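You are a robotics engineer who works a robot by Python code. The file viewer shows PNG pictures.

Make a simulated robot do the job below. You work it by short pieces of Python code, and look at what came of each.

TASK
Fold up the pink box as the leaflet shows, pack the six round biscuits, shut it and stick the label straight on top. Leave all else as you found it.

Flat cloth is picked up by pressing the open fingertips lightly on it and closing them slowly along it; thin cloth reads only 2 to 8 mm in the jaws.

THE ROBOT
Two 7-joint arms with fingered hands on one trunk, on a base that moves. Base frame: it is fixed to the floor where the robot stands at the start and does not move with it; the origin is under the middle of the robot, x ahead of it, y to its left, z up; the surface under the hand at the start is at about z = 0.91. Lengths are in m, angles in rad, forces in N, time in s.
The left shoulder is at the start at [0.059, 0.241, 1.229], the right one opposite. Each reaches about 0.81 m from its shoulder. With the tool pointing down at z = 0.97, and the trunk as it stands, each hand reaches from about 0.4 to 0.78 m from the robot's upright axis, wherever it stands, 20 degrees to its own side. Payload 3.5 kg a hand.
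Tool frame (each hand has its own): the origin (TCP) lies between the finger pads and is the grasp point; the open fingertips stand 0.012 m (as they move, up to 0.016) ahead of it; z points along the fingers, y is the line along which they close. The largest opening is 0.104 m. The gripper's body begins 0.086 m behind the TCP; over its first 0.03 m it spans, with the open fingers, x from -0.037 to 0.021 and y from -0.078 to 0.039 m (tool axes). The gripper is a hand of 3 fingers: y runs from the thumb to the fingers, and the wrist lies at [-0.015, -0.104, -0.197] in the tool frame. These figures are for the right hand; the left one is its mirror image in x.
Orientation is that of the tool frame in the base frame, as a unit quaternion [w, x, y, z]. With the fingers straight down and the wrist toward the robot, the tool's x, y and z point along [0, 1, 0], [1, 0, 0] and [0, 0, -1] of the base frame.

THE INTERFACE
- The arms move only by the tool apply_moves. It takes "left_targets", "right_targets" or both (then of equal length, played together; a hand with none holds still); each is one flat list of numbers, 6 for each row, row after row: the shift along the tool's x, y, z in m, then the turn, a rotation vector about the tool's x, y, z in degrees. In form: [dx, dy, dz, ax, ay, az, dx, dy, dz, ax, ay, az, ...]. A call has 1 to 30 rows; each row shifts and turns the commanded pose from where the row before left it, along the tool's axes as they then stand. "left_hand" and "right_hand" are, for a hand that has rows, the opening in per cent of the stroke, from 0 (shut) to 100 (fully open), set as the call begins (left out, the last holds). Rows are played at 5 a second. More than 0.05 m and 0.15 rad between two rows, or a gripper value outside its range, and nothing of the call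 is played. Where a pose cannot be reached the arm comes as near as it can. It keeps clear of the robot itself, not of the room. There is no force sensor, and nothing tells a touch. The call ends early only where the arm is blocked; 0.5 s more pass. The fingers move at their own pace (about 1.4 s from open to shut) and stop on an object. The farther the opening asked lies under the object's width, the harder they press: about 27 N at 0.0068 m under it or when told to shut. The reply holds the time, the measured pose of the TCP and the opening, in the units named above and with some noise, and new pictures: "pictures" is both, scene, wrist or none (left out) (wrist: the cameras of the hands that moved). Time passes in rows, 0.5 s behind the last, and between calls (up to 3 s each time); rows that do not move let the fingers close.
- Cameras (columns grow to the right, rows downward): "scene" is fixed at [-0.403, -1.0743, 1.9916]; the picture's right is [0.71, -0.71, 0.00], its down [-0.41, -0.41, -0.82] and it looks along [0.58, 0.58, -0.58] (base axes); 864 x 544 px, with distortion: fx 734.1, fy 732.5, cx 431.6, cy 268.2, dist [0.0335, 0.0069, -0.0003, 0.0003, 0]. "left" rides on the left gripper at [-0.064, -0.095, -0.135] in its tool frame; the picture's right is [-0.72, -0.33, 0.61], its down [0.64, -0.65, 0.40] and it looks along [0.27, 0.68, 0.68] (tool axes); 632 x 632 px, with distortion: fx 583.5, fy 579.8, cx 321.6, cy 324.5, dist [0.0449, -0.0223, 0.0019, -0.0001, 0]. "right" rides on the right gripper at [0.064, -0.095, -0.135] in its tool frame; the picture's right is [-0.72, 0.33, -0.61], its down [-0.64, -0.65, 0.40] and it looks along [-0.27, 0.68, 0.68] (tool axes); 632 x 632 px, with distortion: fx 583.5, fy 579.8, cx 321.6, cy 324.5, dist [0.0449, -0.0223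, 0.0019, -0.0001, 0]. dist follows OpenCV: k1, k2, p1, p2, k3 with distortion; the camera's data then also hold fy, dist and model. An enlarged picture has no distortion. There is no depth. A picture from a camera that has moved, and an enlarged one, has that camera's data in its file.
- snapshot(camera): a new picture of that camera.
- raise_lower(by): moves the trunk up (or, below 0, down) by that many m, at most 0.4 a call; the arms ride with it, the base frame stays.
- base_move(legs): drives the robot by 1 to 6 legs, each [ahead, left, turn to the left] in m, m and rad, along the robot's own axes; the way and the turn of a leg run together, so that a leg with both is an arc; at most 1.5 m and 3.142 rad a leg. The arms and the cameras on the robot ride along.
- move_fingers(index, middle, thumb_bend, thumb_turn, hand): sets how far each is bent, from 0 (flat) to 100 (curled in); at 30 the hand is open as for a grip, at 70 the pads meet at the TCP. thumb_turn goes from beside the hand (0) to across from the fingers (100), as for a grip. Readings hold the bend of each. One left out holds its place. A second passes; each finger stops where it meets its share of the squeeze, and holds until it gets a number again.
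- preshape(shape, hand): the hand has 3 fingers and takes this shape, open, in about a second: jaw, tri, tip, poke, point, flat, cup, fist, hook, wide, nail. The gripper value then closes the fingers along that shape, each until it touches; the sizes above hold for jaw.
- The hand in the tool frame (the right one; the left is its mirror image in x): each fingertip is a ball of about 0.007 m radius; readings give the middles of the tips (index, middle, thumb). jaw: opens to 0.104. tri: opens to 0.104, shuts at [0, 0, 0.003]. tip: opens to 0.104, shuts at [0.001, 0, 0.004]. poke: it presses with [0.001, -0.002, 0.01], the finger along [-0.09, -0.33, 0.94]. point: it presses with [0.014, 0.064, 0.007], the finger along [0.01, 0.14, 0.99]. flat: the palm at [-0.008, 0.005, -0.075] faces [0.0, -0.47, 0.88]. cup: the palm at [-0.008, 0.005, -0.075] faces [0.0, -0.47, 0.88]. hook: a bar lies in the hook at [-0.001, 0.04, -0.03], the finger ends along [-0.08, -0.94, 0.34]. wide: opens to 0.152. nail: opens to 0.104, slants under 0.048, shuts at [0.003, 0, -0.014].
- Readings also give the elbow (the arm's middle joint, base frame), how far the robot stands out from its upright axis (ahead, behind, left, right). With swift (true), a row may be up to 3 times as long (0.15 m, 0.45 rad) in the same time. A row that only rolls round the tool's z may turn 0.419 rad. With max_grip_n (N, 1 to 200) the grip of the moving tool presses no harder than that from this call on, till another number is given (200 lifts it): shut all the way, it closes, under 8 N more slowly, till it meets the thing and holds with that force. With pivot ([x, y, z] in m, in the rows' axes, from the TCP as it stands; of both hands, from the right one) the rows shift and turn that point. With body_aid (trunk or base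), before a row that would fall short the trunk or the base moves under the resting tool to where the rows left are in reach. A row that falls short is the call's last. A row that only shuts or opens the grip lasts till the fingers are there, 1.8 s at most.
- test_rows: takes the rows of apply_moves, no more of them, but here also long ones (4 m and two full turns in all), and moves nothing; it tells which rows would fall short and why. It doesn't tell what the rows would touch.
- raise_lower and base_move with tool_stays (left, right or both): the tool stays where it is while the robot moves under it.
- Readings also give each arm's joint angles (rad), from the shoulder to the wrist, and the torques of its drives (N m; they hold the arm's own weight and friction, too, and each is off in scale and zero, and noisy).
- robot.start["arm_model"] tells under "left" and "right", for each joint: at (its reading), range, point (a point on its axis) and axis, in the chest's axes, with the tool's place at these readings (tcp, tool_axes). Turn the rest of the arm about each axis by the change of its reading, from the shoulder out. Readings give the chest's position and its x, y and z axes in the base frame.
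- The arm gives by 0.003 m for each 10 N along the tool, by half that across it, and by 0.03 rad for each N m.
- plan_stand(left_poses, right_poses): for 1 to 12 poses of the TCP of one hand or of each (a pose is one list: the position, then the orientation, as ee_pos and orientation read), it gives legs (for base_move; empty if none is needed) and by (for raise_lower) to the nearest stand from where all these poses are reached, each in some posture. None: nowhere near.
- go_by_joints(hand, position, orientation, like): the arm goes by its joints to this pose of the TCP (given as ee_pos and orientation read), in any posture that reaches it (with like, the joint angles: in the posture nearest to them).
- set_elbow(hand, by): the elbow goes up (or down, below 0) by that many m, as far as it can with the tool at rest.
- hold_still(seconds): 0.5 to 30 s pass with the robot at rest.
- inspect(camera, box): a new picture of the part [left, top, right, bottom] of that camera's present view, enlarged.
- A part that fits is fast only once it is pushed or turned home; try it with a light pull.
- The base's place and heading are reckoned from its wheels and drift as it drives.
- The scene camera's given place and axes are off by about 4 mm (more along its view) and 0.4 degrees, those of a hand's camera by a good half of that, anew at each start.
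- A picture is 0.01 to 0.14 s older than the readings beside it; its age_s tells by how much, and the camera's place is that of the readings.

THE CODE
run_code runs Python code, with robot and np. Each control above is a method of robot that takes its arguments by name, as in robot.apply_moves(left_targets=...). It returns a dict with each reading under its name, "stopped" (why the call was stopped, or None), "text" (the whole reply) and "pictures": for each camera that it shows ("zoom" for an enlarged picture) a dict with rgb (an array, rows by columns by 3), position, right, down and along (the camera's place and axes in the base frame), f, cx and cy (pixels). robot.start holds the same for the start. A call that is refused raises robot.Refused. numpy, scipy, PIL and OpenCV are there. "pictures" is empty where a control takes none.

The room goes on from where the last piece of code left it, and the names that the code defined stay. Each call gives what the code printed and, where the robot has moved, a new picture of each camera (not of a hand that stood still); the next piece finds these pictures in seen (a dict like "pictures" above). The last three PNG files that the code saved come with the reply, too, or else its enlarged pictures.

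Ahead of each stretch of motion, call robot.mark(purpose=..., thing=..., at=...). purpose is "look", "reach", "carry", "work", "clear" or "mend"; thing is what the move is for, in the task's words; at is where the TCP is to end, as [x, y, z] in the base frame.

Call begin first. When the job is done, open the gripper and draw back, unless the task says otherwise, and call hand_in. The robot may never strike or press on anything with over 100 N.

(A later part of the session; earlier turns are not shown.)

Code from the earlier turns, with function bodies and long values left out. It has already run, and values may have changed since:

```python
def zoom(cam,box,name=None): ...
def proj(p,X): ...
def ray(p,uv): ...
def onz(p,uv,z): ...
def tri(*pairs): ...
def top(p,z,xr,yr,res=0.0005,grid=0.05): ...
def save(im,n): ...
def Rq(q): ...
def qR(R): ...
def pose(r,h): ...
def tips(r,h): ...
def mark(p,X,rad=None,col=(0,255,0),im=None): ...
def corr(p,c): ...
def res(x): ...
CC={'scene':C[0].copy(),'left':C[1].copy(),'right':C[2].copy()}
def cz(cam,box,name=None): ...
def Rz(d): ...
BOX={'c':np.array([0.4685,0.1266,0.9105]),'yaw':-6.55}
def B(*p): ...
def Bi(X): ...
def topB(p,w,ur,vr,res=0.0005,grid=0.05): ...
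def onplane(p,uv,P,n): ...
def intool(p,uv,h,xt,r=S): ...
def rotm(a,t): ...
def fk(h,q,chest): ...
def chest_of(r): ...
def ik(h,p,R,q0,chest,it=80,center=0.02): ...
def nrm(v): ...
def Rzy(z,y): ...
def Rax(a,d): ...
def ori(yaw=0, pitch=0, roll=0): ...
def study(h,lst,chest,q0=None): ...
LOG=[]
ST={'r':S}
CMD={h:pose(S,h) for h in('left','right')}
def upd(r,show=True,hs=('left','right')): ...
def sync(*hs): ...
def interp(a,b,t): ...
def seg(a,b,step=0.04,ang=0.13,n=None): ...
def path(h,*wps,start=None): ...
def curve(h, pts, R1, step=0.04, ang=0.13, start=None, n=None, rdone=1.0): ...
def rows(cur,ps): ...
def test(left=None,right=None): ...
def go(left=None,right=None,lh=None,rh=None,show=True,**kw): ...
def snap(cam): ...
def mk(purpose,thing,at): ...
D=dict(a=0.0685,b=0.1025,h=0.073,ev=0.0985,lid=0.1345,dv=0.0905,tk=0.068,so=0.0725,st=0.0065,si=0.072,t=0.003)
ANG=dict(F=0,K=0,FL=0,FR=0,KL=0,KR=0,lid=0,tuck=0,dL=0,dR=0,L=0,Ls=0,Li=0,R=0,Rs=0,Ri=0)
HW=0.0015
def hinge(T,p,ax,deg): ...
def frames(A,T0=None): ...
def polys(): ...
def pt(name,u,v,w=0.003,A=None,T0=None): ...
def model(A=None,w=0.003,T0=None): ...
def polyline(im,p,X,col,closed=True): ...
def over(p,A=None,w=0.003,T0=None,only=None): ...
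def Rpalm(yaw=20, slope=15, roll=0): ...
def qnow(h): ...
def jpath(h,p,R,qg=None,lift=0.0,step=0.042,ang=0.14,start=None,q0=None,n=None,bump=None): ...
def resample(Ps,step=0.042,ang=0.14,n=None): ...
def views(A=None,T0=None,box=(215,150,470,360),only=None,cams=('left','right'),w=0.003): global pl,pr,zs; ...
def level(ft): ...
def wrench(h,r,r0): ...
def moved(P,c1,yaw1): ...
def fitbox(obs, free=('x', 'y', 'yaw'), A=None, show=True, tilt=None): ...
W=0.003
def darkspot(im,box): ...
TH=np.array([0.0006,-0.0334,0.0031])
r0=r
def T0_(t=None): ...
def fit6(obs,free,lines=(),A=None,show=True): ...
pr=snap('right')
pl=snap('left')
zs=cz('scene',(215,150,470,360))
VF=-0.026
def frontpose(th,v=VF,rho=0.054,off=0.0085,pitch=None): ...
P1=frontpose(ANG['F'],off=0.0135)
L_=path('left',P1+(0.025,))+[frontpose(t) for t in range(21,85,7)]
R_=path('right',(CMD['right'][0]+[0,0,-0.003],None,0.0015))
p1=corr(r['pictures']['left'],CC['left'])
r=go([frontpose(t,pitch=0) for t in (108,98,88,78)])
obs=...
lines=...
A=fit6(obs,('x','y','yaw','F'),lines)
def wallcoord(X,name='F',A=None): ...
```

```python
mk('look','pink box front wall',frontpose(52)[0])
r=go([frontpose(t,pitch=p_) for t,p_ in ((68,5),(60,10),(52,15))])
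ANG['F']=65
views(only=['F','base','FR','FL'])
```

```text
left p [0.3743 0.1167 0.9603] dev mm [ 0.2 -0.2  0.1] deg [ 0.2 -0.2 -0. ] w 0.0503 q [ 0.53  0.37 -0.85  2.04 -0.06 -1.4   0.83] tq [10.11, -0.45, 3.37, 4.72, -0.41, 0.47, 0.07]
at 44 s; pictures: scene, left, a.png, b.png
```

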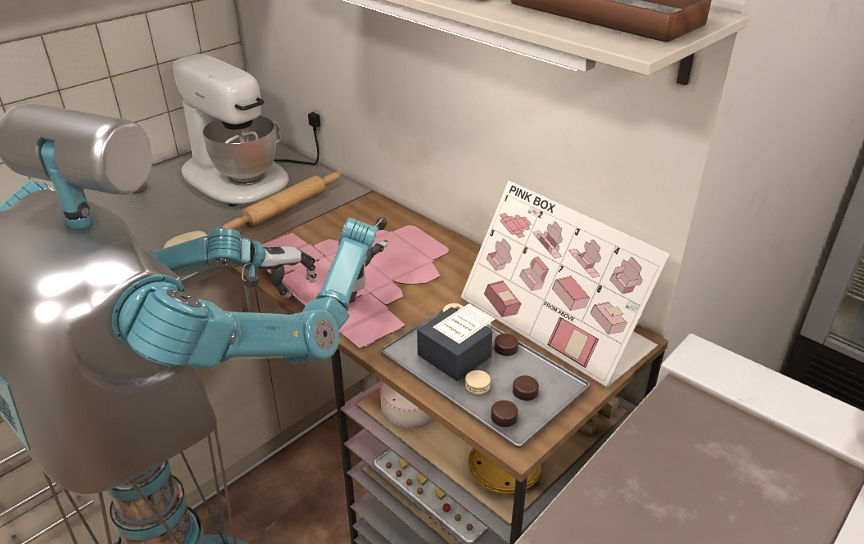

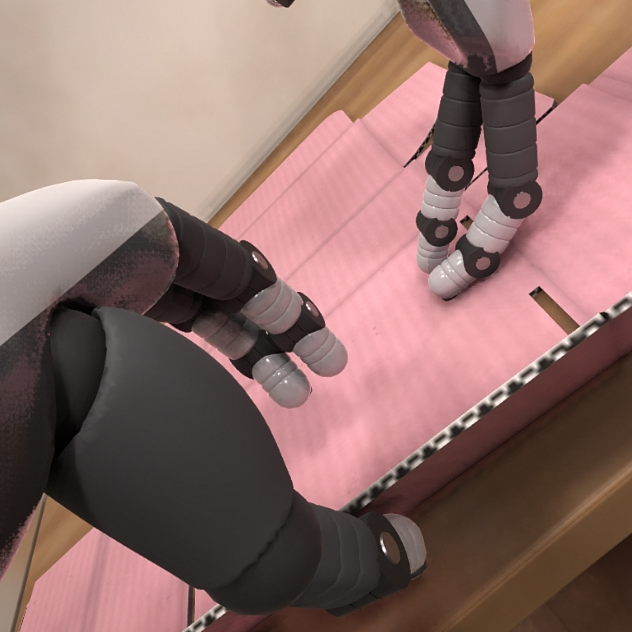

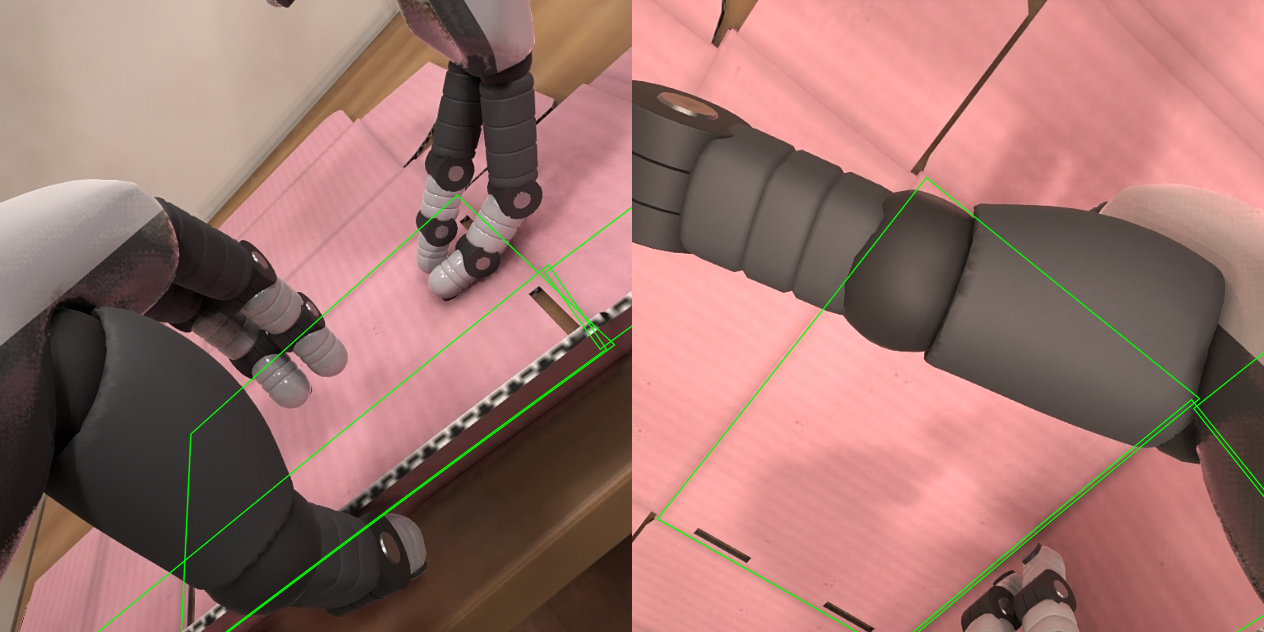

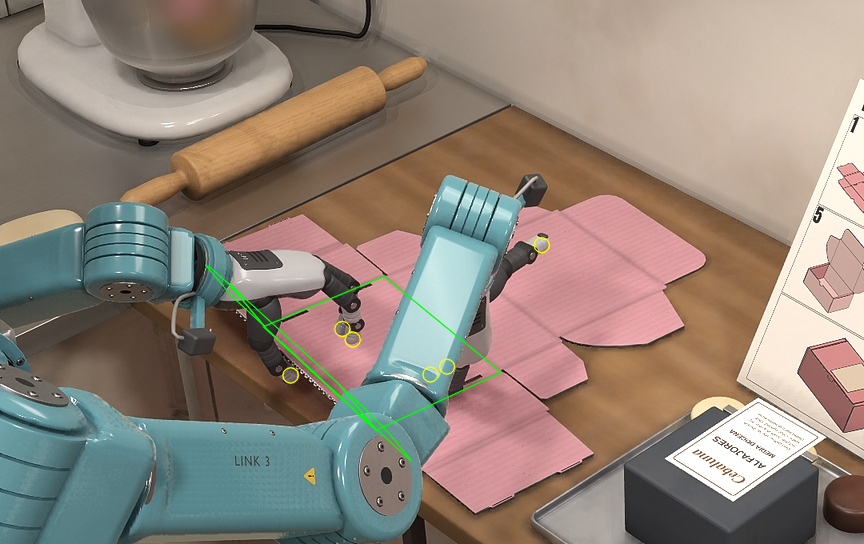

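```python
lines=[(pl,'F',(-.143,0,W),(-.143,-.1,W),(628,294)),(pl,'F',(-.143,0,W),(-.143,-.1,W),(400,463)),(pl,'F',(-.143,0,W),(-.143,-.1,W),(195,622))]
A=fit6([],('F',),lines); ANG.update(A)
print(wallcoord(tips(ST['r'],'left')))
z=cz('scene',[275,272,325,312],'a.png'); z=cz('left',[320,460,460,600],'b.png')
for l in LOG[-9:]: print(l['clock'],l['left_joint torques'],l['left_fingertips'][2])
```

```text
c [0.4537 0.1341 0.9097] yaw -6.88 {'pit': 0.0, 'rol': 0.0} {'F': 53.1} res mm [0.3 0.2 0.1]
[[-0.096  -0.0328  0.0518]
 [-0.098  -0.0155  0.0531]
 [-0.1219 -0.0264 -0.0073]]
30.4 [3.81, 0.85, 2.21, 5.74, -0.61, 0.25, 0.03] [-0.0002, -0.0334, 0.0027]
31.8 [5.57, 1.65, 2.42, 5.9, -0.72, 0.29, 0.14] [-0.0002, -0.0334, 0.0027]
34.2 [10.81, -0.24, 4.04, 5.58, -0.85, 1.24, 0.28] [0.0, -0.0311, 0.0035]
35.7 [4.95, 1.32, 2.12, 5.47, -0.63, 0.37, 0.13] [0.0, -0.0325, 0.0032]
37.1 [5.1, 1.5, 2.39, 5.59, -0.61, 0.31, 0.15] [0.0, -0.0325, 0.0032]
40.1 [12.68, -2.69, 3.77, 5.79, -0.69, 1.52, 0.3] [0.0011, -0.0327, 0.0035]
41.8 [14.13, -2.02, 4.03, 4.67, -0.71, 1.14, 0.13] [-0.0007, -0.0334, 0.0032]
43.2 [12.15, -1.45, 3.7, 4.39, -0.58, 0.74, 0.14] [0.0003, -0.0328, 0.0032]
44.4 [10.11, -0.45, 3.37, 4.72, -0.41, 0.47, 0.07] [0.0003, -0.0328, 0.0032]
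at 44 s; pictures: a.png, b.png
```

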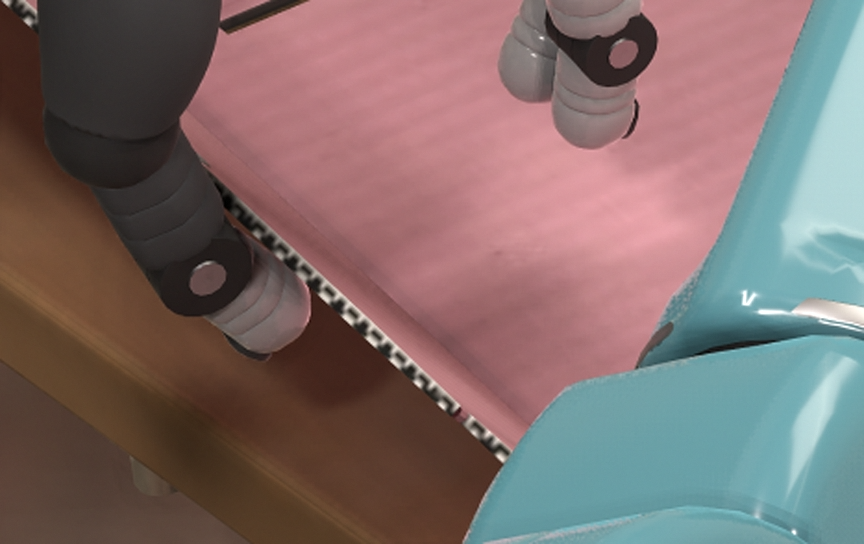

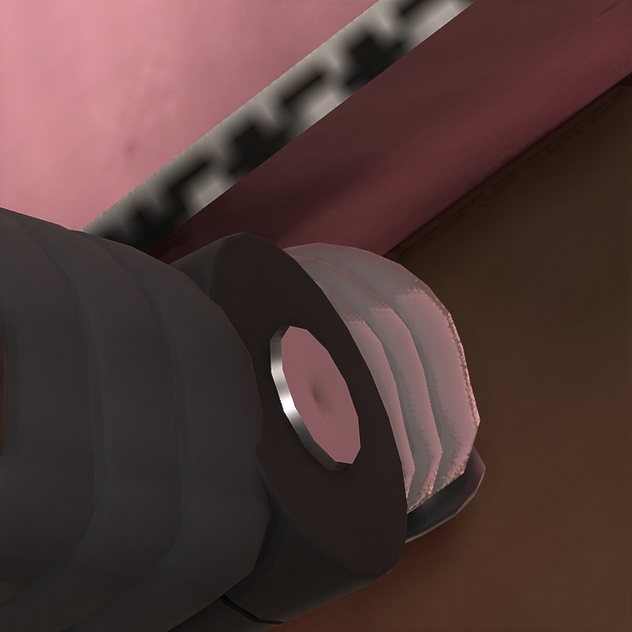

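```python
print(Bi(tips(LOG[-4],'right')))
fmid=np.array([-0.0115,0.0565,0.0052])
RH2=Rpalm(6,24)
cur_tip=CMD['right'][0]+CMD['right'][1]@fmid
new_tip=B(0.034,-0.074,0); new_tip[2]=cur_tip[2]
pH2=new_tip-RH2@fmid
R_=path('right',(CMD['right'][0]+[0.002,0,0.011],None,0.006),(pH2+[0,0,0.011],RH2,0.02),(pH2,RH2,0.004))
def frontpose(th,v=VF,rho=0.056,off=None,pitch=None):
    off=np.interp(th,[110,160],[0.007,0.0105]) if off is None else off
    t=np.radians(th); e=np.array([-np.cos(t),0,np.sin(t)]); n=np.array([np.sin(t),0,np.cos(t)])
    c=B(np.array([-D['a'],v,HW])+rho*e-off*n)
    R=ori(BOX['yaw'],np.interp(th,[50,90,130,180],[15,5,0,8]) if pitch is None else pitch); return (c-R@TH,R)
test([frontpose(t) for t in range(60,180,8)],R_)
mk('work','pink box front wall',frontpose(135)[0])
r=go(None,R_); print(wrench('right',r,r0),Bi(tips(r,'right')))
r=go([frontpose(t) for t in (60,70,80,90,100,109,118,127,135)])
for i in range(3):
    r=upd(robot.hold_still(seconds=1.0),hs=('left',))
ANG['F']=130
views(only=['F','base','FR','FL'])
```

```text
[[ 0.0271 -0.0733  0.0131]
 [ 0.0104 -0.0721  0.0106]
 [ 0.1203 -0.1036  0.125 ]]
left 15 every row is in reach
left fingertips at the last pose, as now bent (base frame): [[0.5, 0.096, 0.935], [0.502, 0.113, 0.936], [0.436, 0.11, 0.929]]
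right 7 every row is in reach
right fingertips at the last pose, as now bent (base frame): [[0.498, 0.054, 0.918], [0.481, 0.056, 0.915], [0.59, 0.023, 1.029]]
right p [0.4934 0.0706 0.9745] dev mm [ 1.4 -2.9  5.3] deg [-0.5  0.1  0. ] w 0.1347 q [ 1.12 -0.03 -0.67  0.75  0.98 -1.41  2.13] tq [11.61, -2.75, -0.25, 2.17, -0.08, 0.11, -0.09]
[ 1.8166  4.9712 -9.5533] [[ 0.0529 -0.0783  0.0123]
 [ 0.0331 -0.0794  0.0092]
 [ 0.1496 -0.0959  0.1245]]
left p [0.4469 0.1073 0.9608] dev mm [-1.9 -0.6  0.2] deg [ 0.4 -0.  -0. ] w 0.0504 q [ 0.81  0.2  -0.78  1.57  0.25 -1.45  0.65] tq [13.05, -1.54, 3.46, 4.48, -0.56, 1.33, 0.24]
left p [0.4473 0.1073 0.9604] dev mm [-1.5 -0.6 -0.2] deg [ 0.4 -0.  -0. ] w 0.0497 q [ 0.81  0.2  -0.78  1.57  0.25 -1.44  0.66] tq [14.2, -1.79, 3.62, 4.62, -0.51, 1.01, 0.19]
left p [0.4474 0.1073 0.9606] dev mm [-1.4 -0.6  0. ] deg [ 0.4 -0.  -0. ] w 0.0499 q [ 0.81  0.2  -0.78  1.57  0.25 -1.44  0.66] tq [13.22, -0.99, 3.61, 4.57, -0.46, 0.87, 0.18]
left p [0.4472 0.1082 0.9593] dev mm [-1.6  0.3 -1.3] deg [ 0.2 -0.   0.1] w 0.0499 q [ 0.81  0.2  -0.78  1.57  0.25 -1.44  0.66] tq [13.3, -1.58, 3.44, 4.5, -0.51, 0.82, 0.17]
at 51 s; pictures: scene, right, left, a.png, b.png
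```

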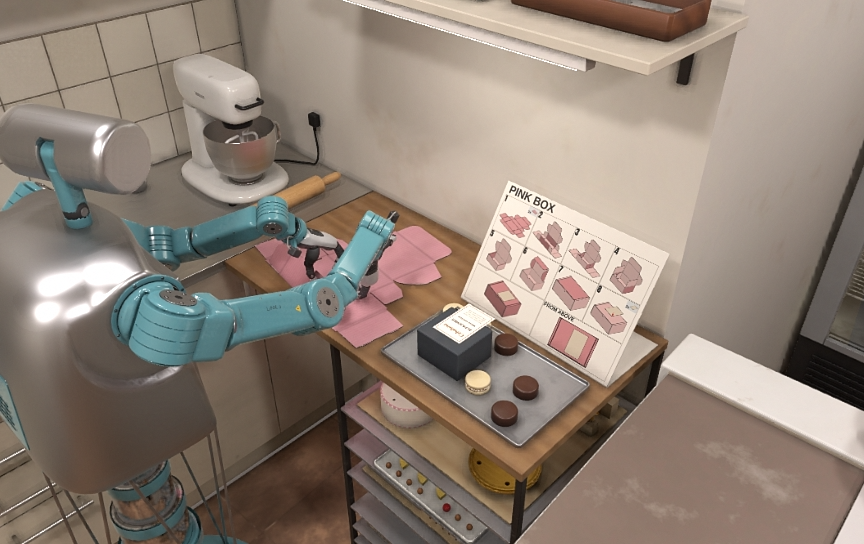

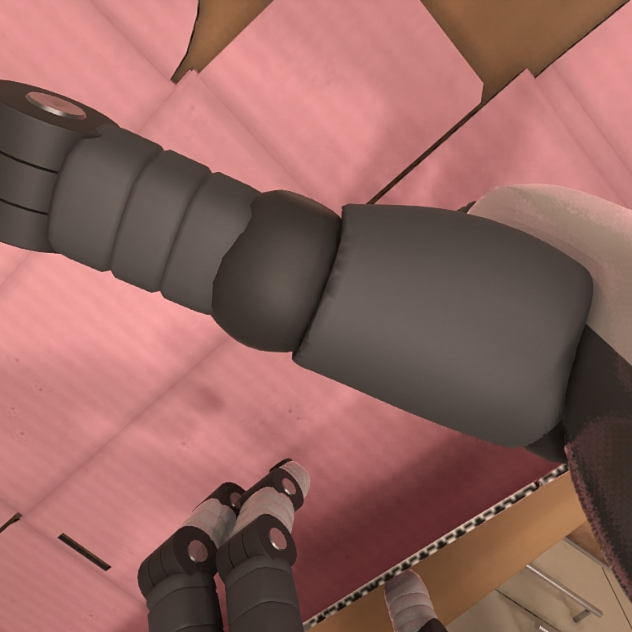

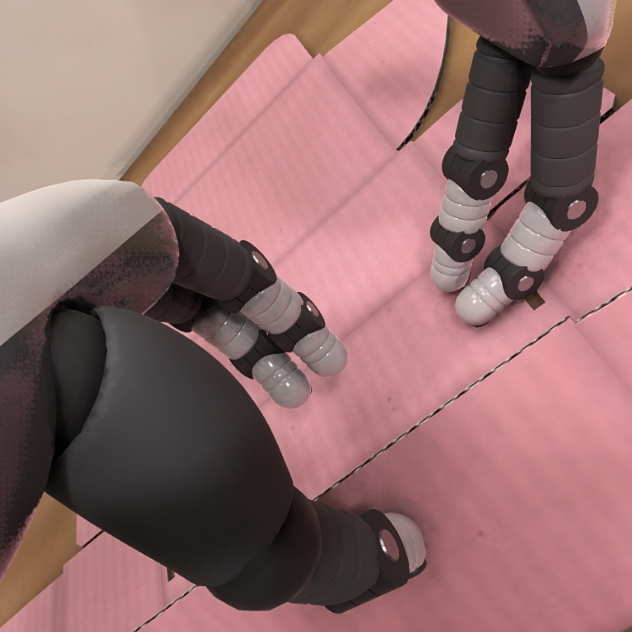

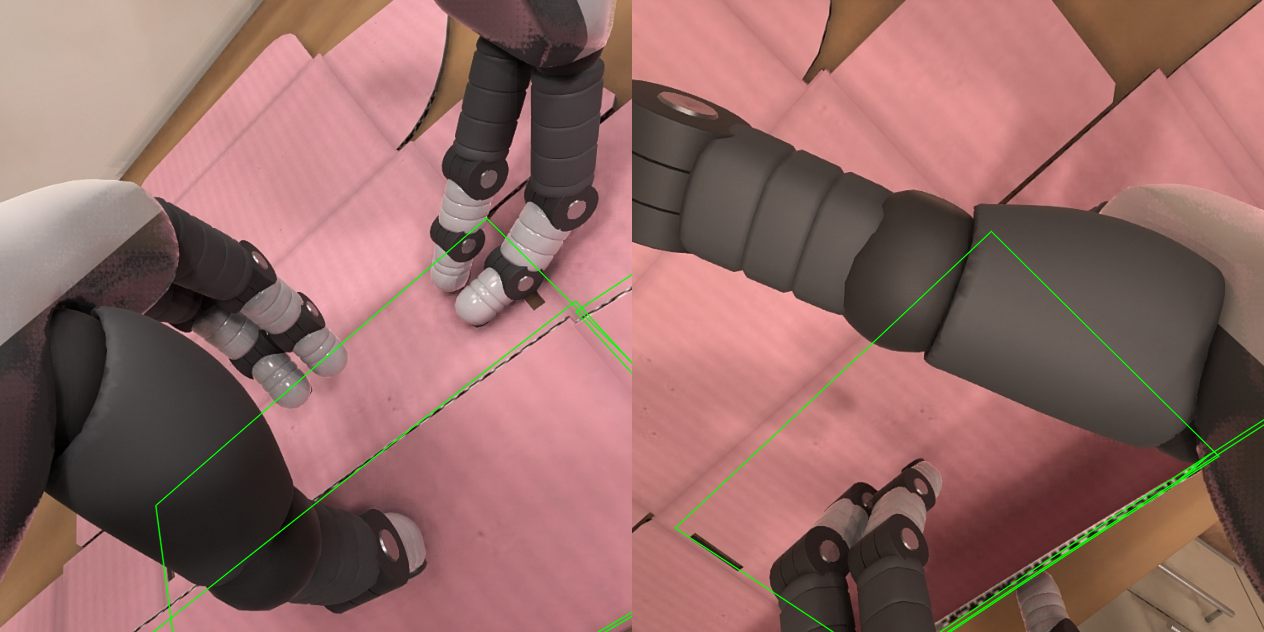

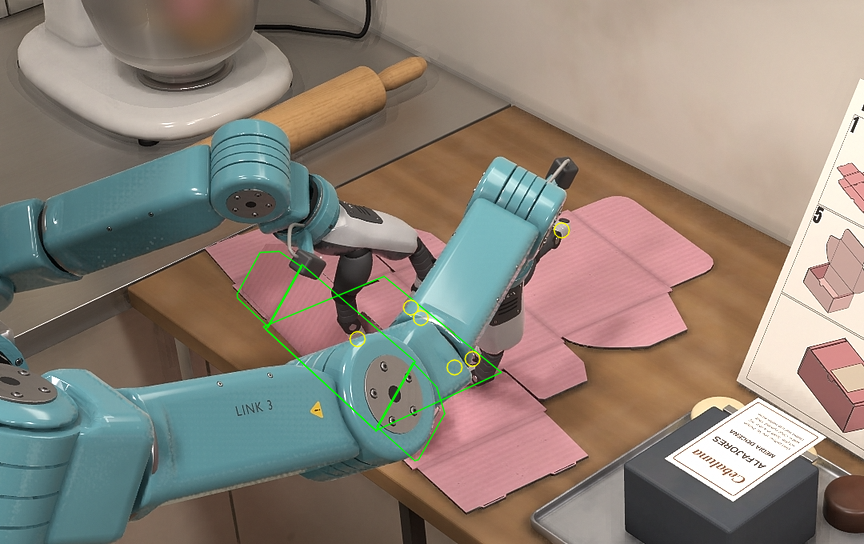

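```python
obs=[(pr,'base',(.05,.094,W),(63,533)),(pr,'base',(.0225,.094,W),(111,565)),
 (zs,'Ri',(.063,-.2535,W),(588,456)),(zs,'Ri',(-.063,-.2535,W),(466,512)),(zs,'Li',(-.063,.2535,W),(205,249)),
 (zs,'dR',(.247,-.1555,W),(687,329)),(pl,'lid',(.276,-.092,W),(319,54)),(pr,'R',(.0703,-.175,W),(528,68)),(pr,'K',(.1415,-.1,W),(191,69))]
lines=[(pl,'F',(-.143,0,W),(-.143,-.1,W),(560,319)),(pl,'F',(-.143,0,W),(-.143,-.1,W),(400,435)),(pr,'F',(-.143,0,W),(-.143,-.1,W),(500,502))]
A=fit6(obs,('x','y','yaw','F'),lines); ANG.update(A); print(wallcoord(tips(ST['r'],'left')))
mk('work','pink box front wall',frontpose(76)[0])
r=go([frontpose(t) for t in (120,109,98,87,76)])
ANG['F']=80
views(only=['F','base','FR','FL'])
```

```text
c [0.4596 0.1375 0.9097] yaw -9.25 {'pit': 0.0, 'rol': 0.0} {'F': 128.8} res mm [1.9 1.  0.2 0.8 0.6 1.6 1.8 3.  2.5 3.2 3.5 2.1]
[[-0.1605 -0.0355  0.0468]
 [-0.162  -0.0182  0.0451]
 [-0.1214 -0.0325 -0.0054]]
left p [0.3996 0.1212 0.9732] dev mm [-0.2  0.9  1.4] deg [-0.1 -0.2 -0. ] w 0.0496 q [ 0.65  0.33 -0.78  1.92  0.15 -1.44  0.71] tq [11.64, -0.92, 3.99, 4.28, -0.37, 0.59, 0.05]
at 53 s; pictures: scene, left, a.png, b.png
```

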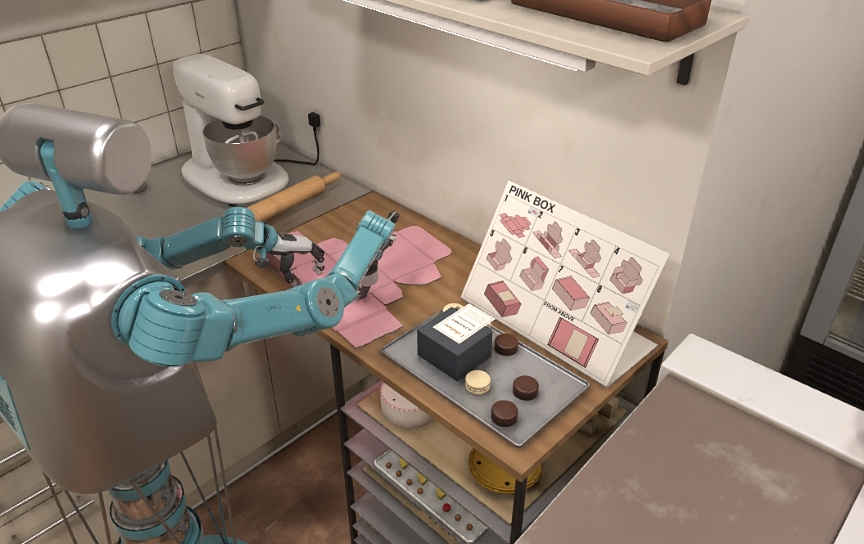

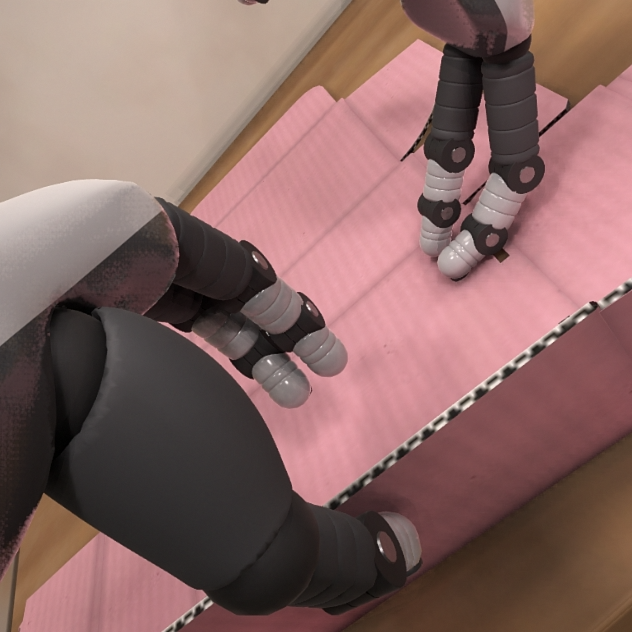

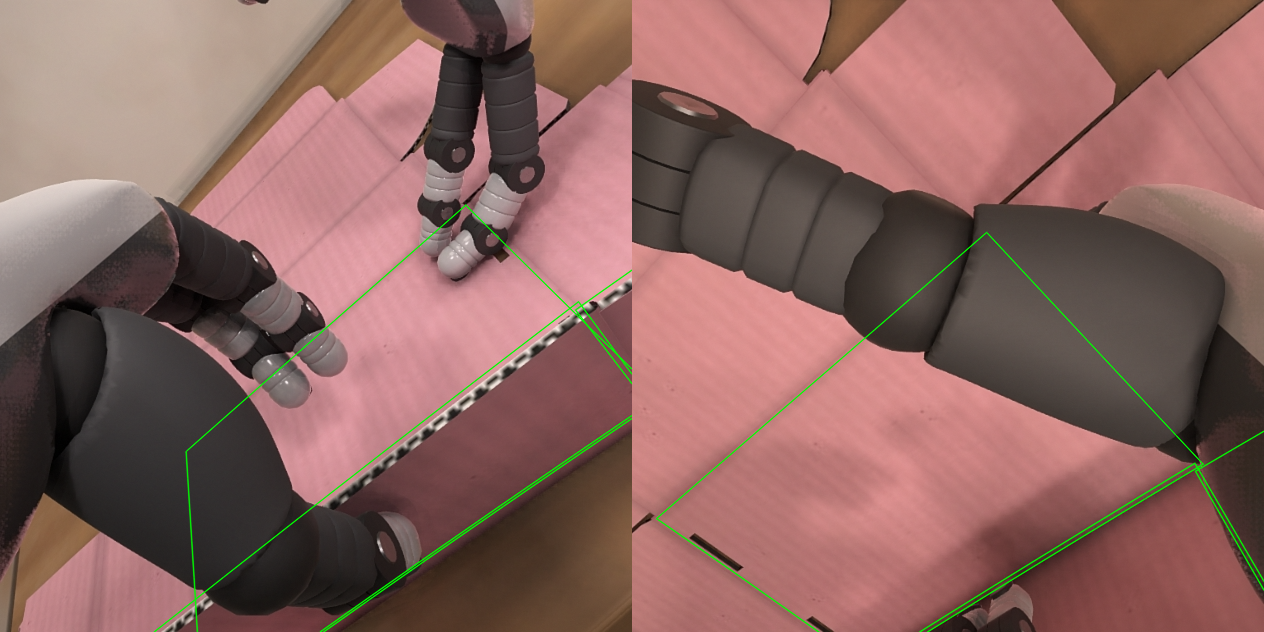

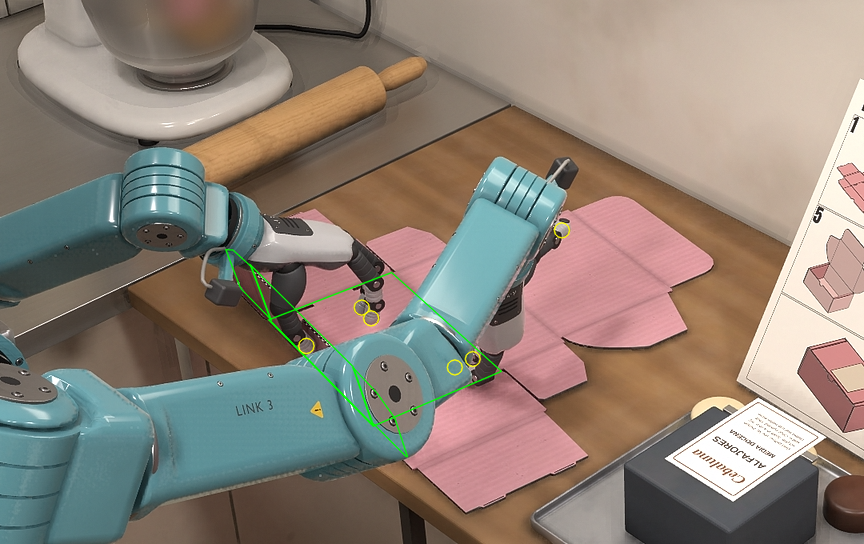

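```python
lines=[(pl,'F',(-.143,0,W),(-.143,-.1,W),(590,301)),(pl,'F',(-.143,0,W),(-.143,-.1,W),(400,446)),(pl,'F',(-.143,0,W),(-.143,-.1,W),(180,617))]
A=fit6([],('F',),lines); ANG.update(A)
print(wallcoord(tips(ST['r'],'left')),ST['r']['left_fingertips'])
z=cz('scene',[280,262,330,302],'a.png'); z=cz('left',[320,460,460,600],'b.png')
```

```text
c [0.4596 0.1375 0.9097] yaw -9.25 {'pit': 0.0, 'rol': 0.0} {'F': 78.1} res mm [0.1 0.  0.1]
[[-0.1197 -0.0318  0.0573]
 [-0.1218 -0.0145  0.0578]
 [-0.125  -0.0242 -0.0065]] [[-0.006, 0.0317, 0.0053], [0.0113, 0.0321, 0.0031], [0.0015, -0.0323, 0.0035]]
at 53 s; pictures: a.png, b.png
```

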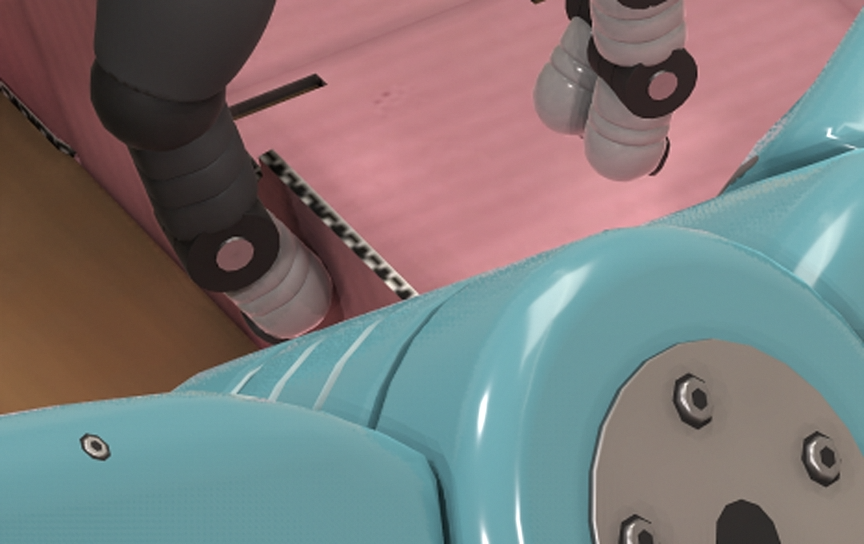

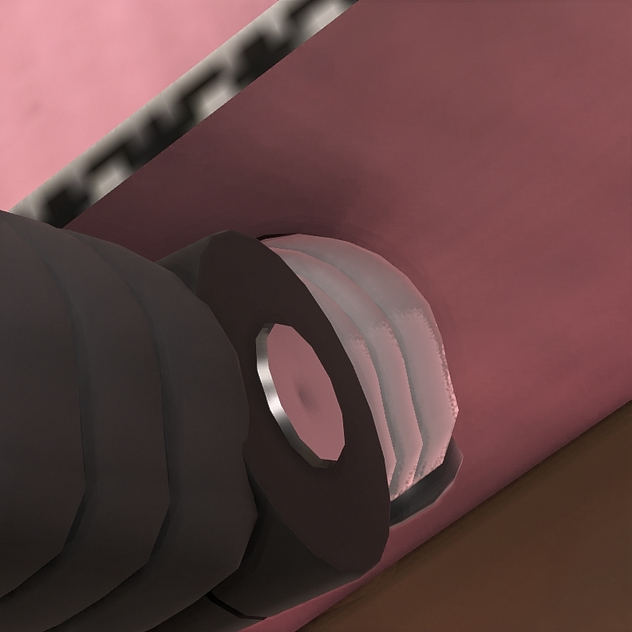

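```python
mk('work','pink box front wall',frontpose(172)[0])
r=go([frontpose(t) for t in (88,100,112,124,134,143,152,160)],pictures='both')
p1=corr(r['pictures']['left'],CC['left']); ANG['F']=158
print(Bi(tips(r,'left')))
views(only=['F','base','FR','FL'])
```

```text
left p [0.4649 0.109  0.9558] dev mm [-3.8 -0.1  9.7] deg [ 0.2  1.  -0.4] w 0.0548 q [ 0.81  0.2  -0.77  1.52  0.25 -1.33  0.6 ] tq [9.57, -0.44, 1.49, 0.48, -0.63, 1.27, 0.12]
[[ 0.0418 -0.0335  0.0429]
 [ 0.0422 -0.0162  0.0452]
 [-0.0286 -0.0251  0.041 ]]
at 55 s; pictures: scene, left, a.png, b.png
```

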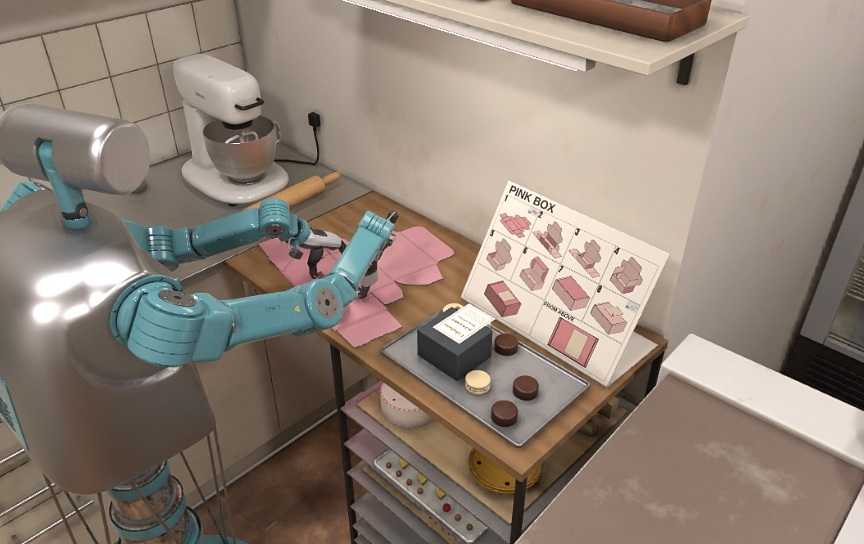

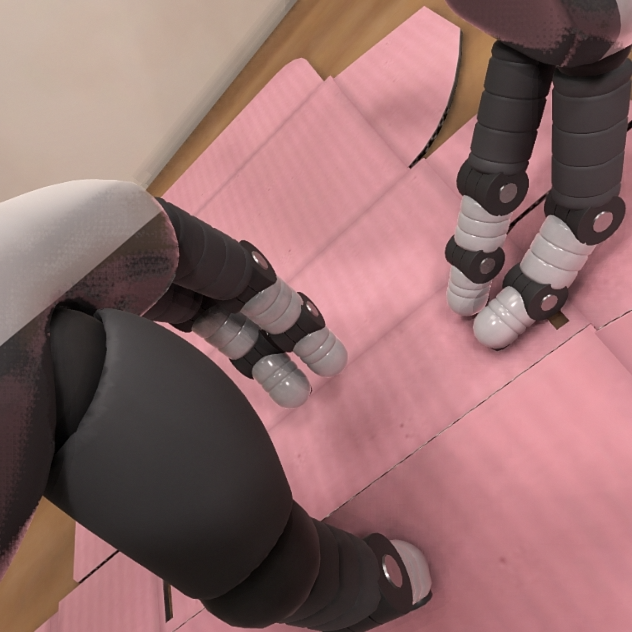

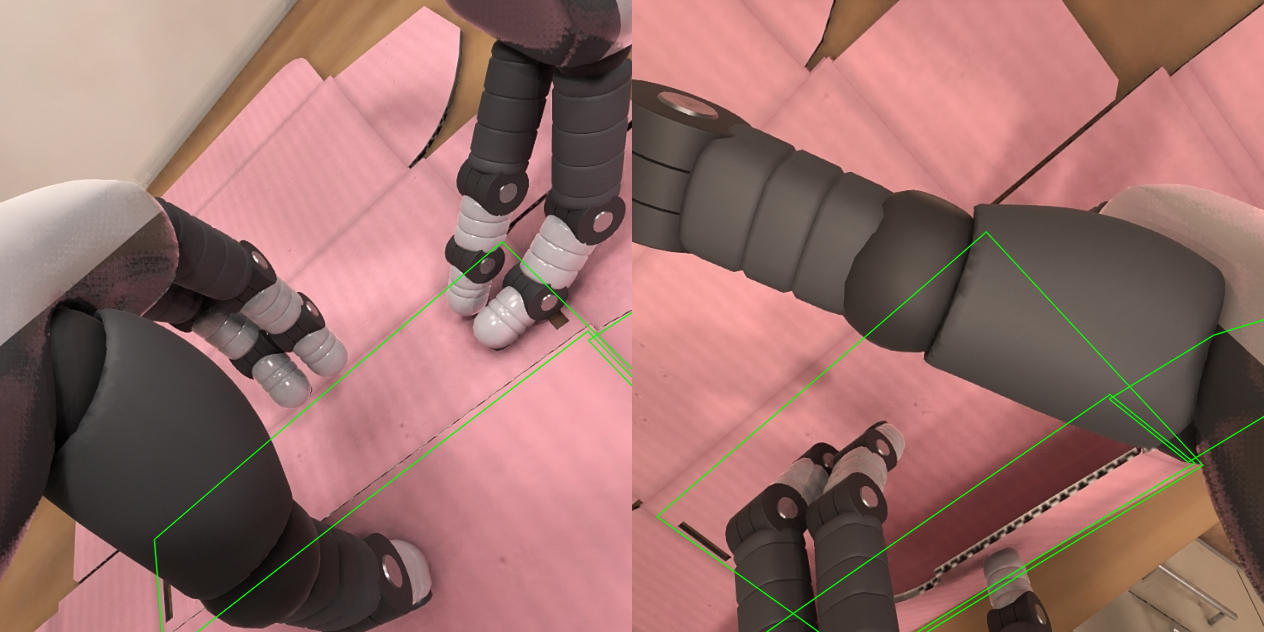

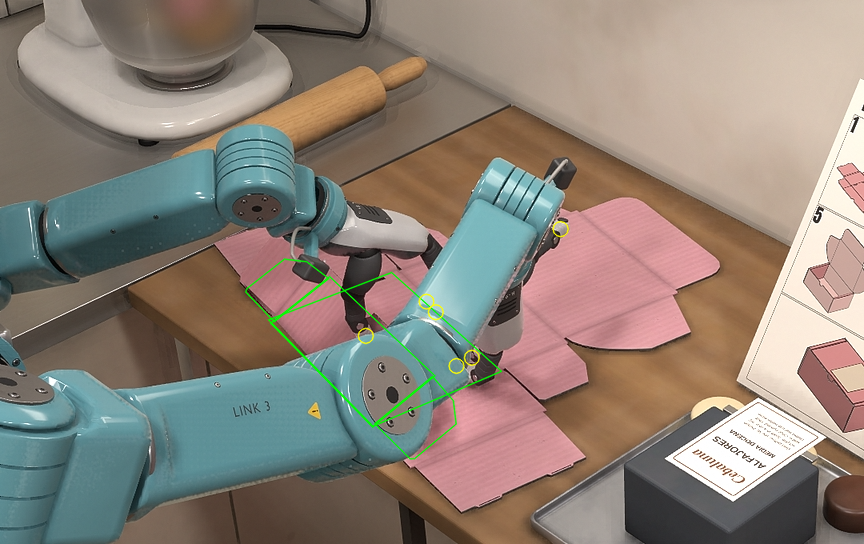

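```python
obs=[(pr,'base',(.05,.094,W),(51,521)),(pr,'base',(.0225,.094,W),(100,554)),
 (zs,'Ri',(.063,-.2535,W),(585,457)),(zs,'Ri',(-.063,-.2535,W),(460,511)),(zs,'Li',(-.063,.2535,W),(214,244)),
 (zs,'dR',(.247,-.1555,W),(690,331)),(pl,'lid',(.276,-.092,W),(330,76)),(pr,'R',(.0703,-.175,W),(531,66)),(pr,'K',(.1415,-.1,W),(196,57))]
lines=[(pl,'F',(-.143,0,W),(-.143,-.1,W),(580,327)),(pl,'F',(-.143,0,W),(-.143,-.1,W),(400,462)),(pr,'F',(-.143,0,W),(-.143,-.1,W),(450,488))]
A=fit6(obs,('x','y','yaw','F'),lines); ANG.update(A); print(wallcoord(tips(ST['r'],'left')))
mk('work','pink box front wall',frontpose(58)[0])
r=go([frontpose(t) for t in (138,126,113,100,86,72,58)])
ANG['F']=70
views(only=['F','base','FR','FL'])
```

```text
c [0.4644 0.138  0.9097] yaw -10.93 {'pit': 0.0, 'rol': 0.0} {'F': 137.4} res mm [1.7 0.3 0.9 1.6 1.1 2.6 1.2 3.6 2.3 2.  2.7 0.7]
[[-0.175  -0.0337  0.0432]
 [-0.1765 -0.0164  0.0415]
 [-0.1218 -0.0274 -0.0032]]
left p [0.3881 0.1261 0.9652] dev mm [-0.3  0.5 -0.3] deg [ 0.1  0.2 -0.3] w 0.0494 q [ 0.57  0.4  -0.8   2.    0.1  -1.35  0.73] tq [10.52, 0.82, 3.92, 4.49, -0.37, 0.74, 0.06]
at 58 s; pictures: scene, left, a.png, b.png
```

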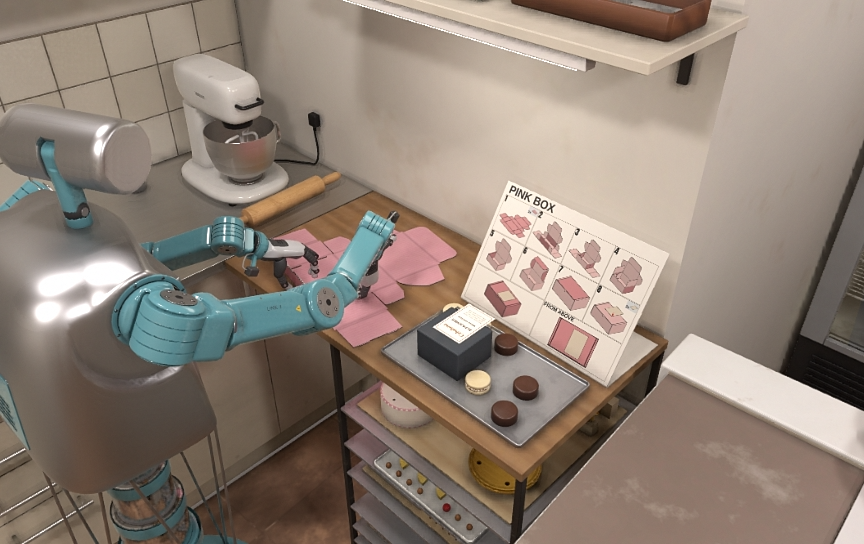

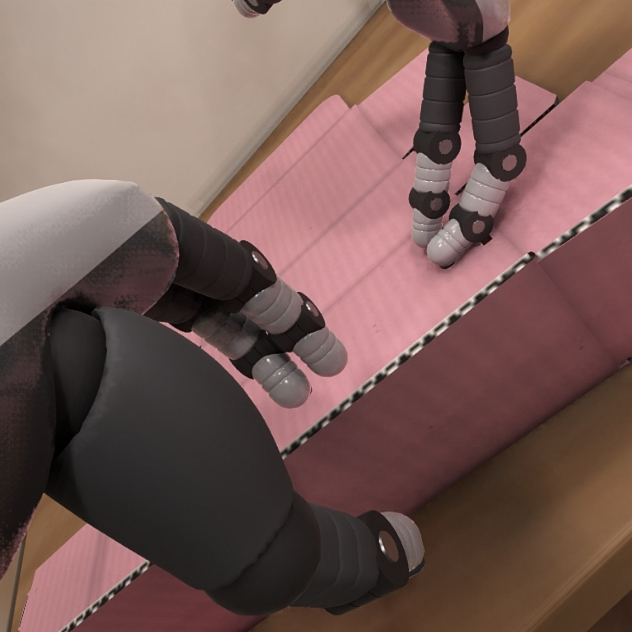

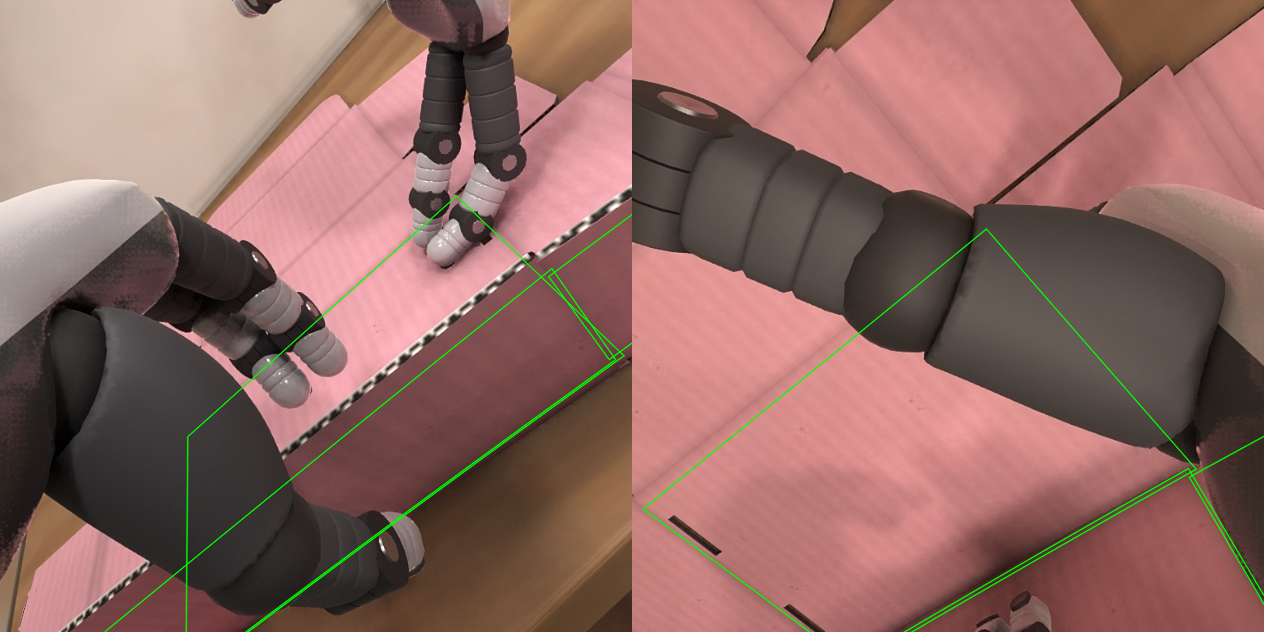

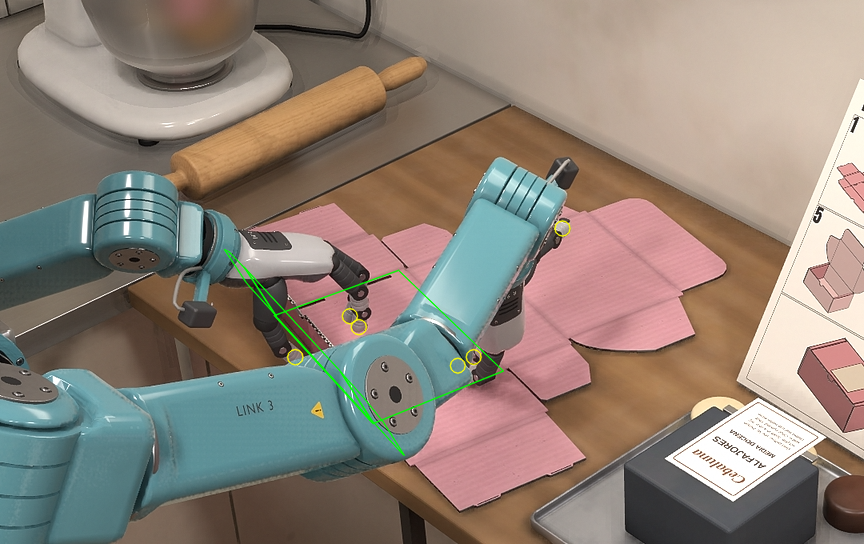

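```python
obs=[(pr,'base',(.05,.094,W),(41,515)),(pr,'base',(.0225,.094,W),(90,549)),(pr,'base',(-.0225,.094,W),(157,603)),
 (zs,'Ri',(.063,-.2535,W),(585,457)),(zs,'Ri',(-.063,-.2535,W),(458,509)),(zs,'Li',(.063,.2535,W),(330,203)),
 (zs,'dR',(.247,-.1555,W),(695,333)),(pl,'lid',(.276,-.092,W),(355,104)),(pr,'R',(.0703,-.175,W),(535,65)),(pr,'K',(.1415,-.1,W),(199,47)),(pl,'R',(.0703,-.175,W),(586,81))]
lines=[(pl,'F',(-.143,0,W),(-.143,-.1,W),(527,253)),(pl,'F',(-.143,0,W),(-.143,-.1,W),(300,436)),(pl,'F',(-.143,0,W),(-.143,-.1,W),(80,613))]
A=fit6(obs,('x','y','yaw','F'),lines); ANG.update(A); print(wallcoord(tips(ST['r'],'left')))
views()
```

```text
c [0.4686 0.1374 0.9097] yaw -12.05 {'pit': 0.0, 'rol': 0.0} {'F': 73.6} res mm [1.6 0.4 1.  1.5 2.7 4.1 2.4 2.1 2.6 1.5 3.5 0.2 0.2 0.4]
[[-0.1152 -0.0334  0.0406]
 [-0.1175 -0.0161  0.0409]
 [-0.1216 -0.0281 -0.0226]]
at 58 s; pictures: a.png, b.png
```

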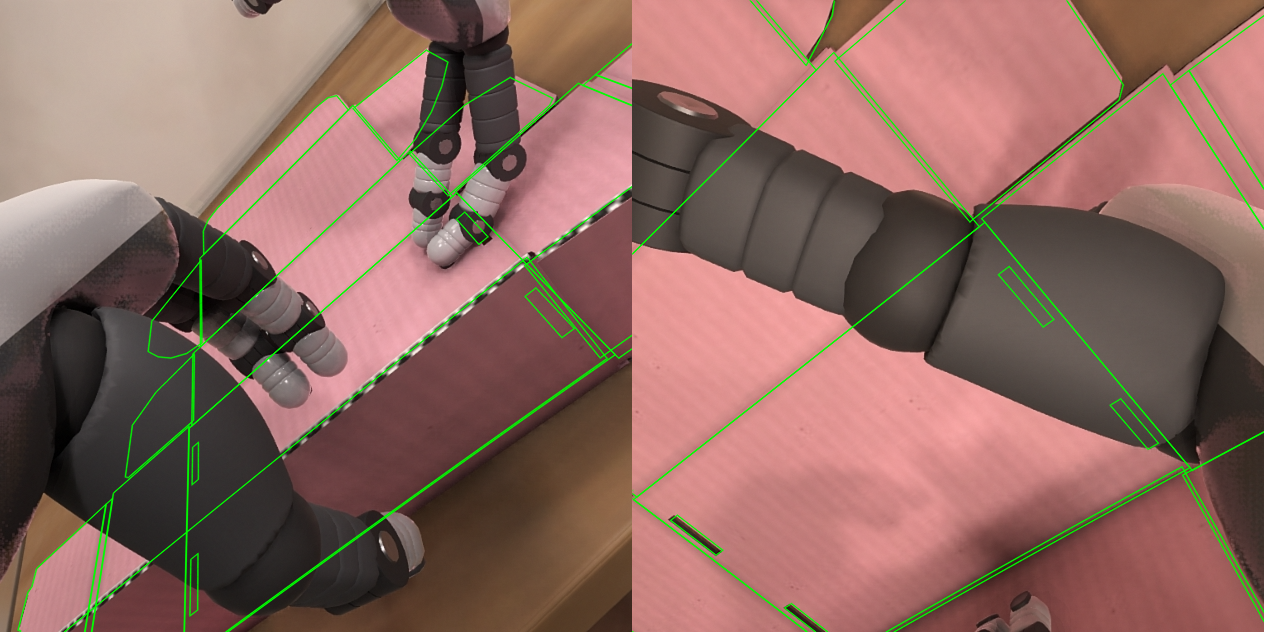

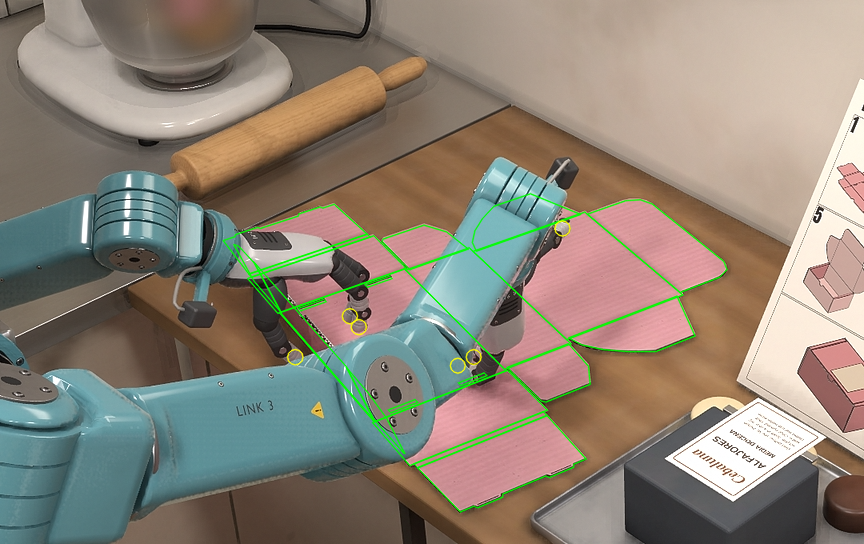

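```python
mk('work','pink box front wall',frontpose(132)[0])
print(Bi(tips(ST['r'],'right')))
def frontpose2(th,**k): return frontpose(th,v=-0.034,rho=np.interp(th,[80,133],[0.060,0.054]),**k)
r=go([frontpose2(t) for t in (72,84,96,107,117,126,133)])
ims=[snap('left')]
for i in range(3):
    r=upd(robot.hold_still(seconds=4.0),hs=('left',)); ims.append(snap('left'))
save(np.hstack([ims[0]['rgb'],ims[-1]['rgb']]),'c.png')
r=go([frontpose2(t) for t in (122,110,96,82,68)])
ANG['F']=80
views()
```

```text
[[ 0.0487 -0.077   0.0115]
 [ 0.0309 -0.0785  0.0098]
 [ 0.1451 -0.0857  0.1249]]
left p [0.4554 0.1056 0.9589] dev mm [-1.4  1.1 -1. ] deg [ 0.2  0.3 -0.1] w 0.0505 q [ 0.84  0.2  -0.77  1.52  0.33 -1.39  0.55] tq [13.12, -1.46, 3.12, 4.57, -0.43, 0.81, 0.11]
left p [0.4552 0.1055 0.9586] dev mm [-1.6  1.  -1.3] deg [ 0.2 -0.  -0.1] w 0.0502 q [ 0.83  0.2  -0.77  1.52  0.32 -1.38  0.56] tq [13.97, -0.99, 3.66, 4.51, -0.44, 0.82, 0.09]
left p [0.4552 0.1056 0.9587] dev mm [-1.6  1.1 -1.2] deg [ 0.2 -0.  -0.1] w 0.0502 q [ 0.83  0.2  -0.77  1.52  0.32 -1.38  0.56] tq [13.73, -1.17, 3.4, 4.36, -0.38, 0.79, 0.13]
left p [0.4552 0.1055 0.9585] dev mm [-1.6  1.  -1.4] deg [ 0.2 -0.  -0.1] w 0.0504 q [ 0.83  0.2  -0.77  1.52  0.32 -1.38  0.56] tq [13.75, -0.92, 4.0, 4.74, -0.53, 0.91, 0.15]
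left p [0.3976 0.1172 0.9723] dev mm [ 0. -0. -1.] deg [ 0.1 -0.1 -0.2] w 0.0495 q [ 0.64  0.36 -0.8   1.94  0.16 -1.39  0.7 ] tq [11.35, -0.19, 3.54, 4.61, -0.38, 0.57, 0.05]
at 73 s; pictures: scene, left, c.png, a.png, b.png
```

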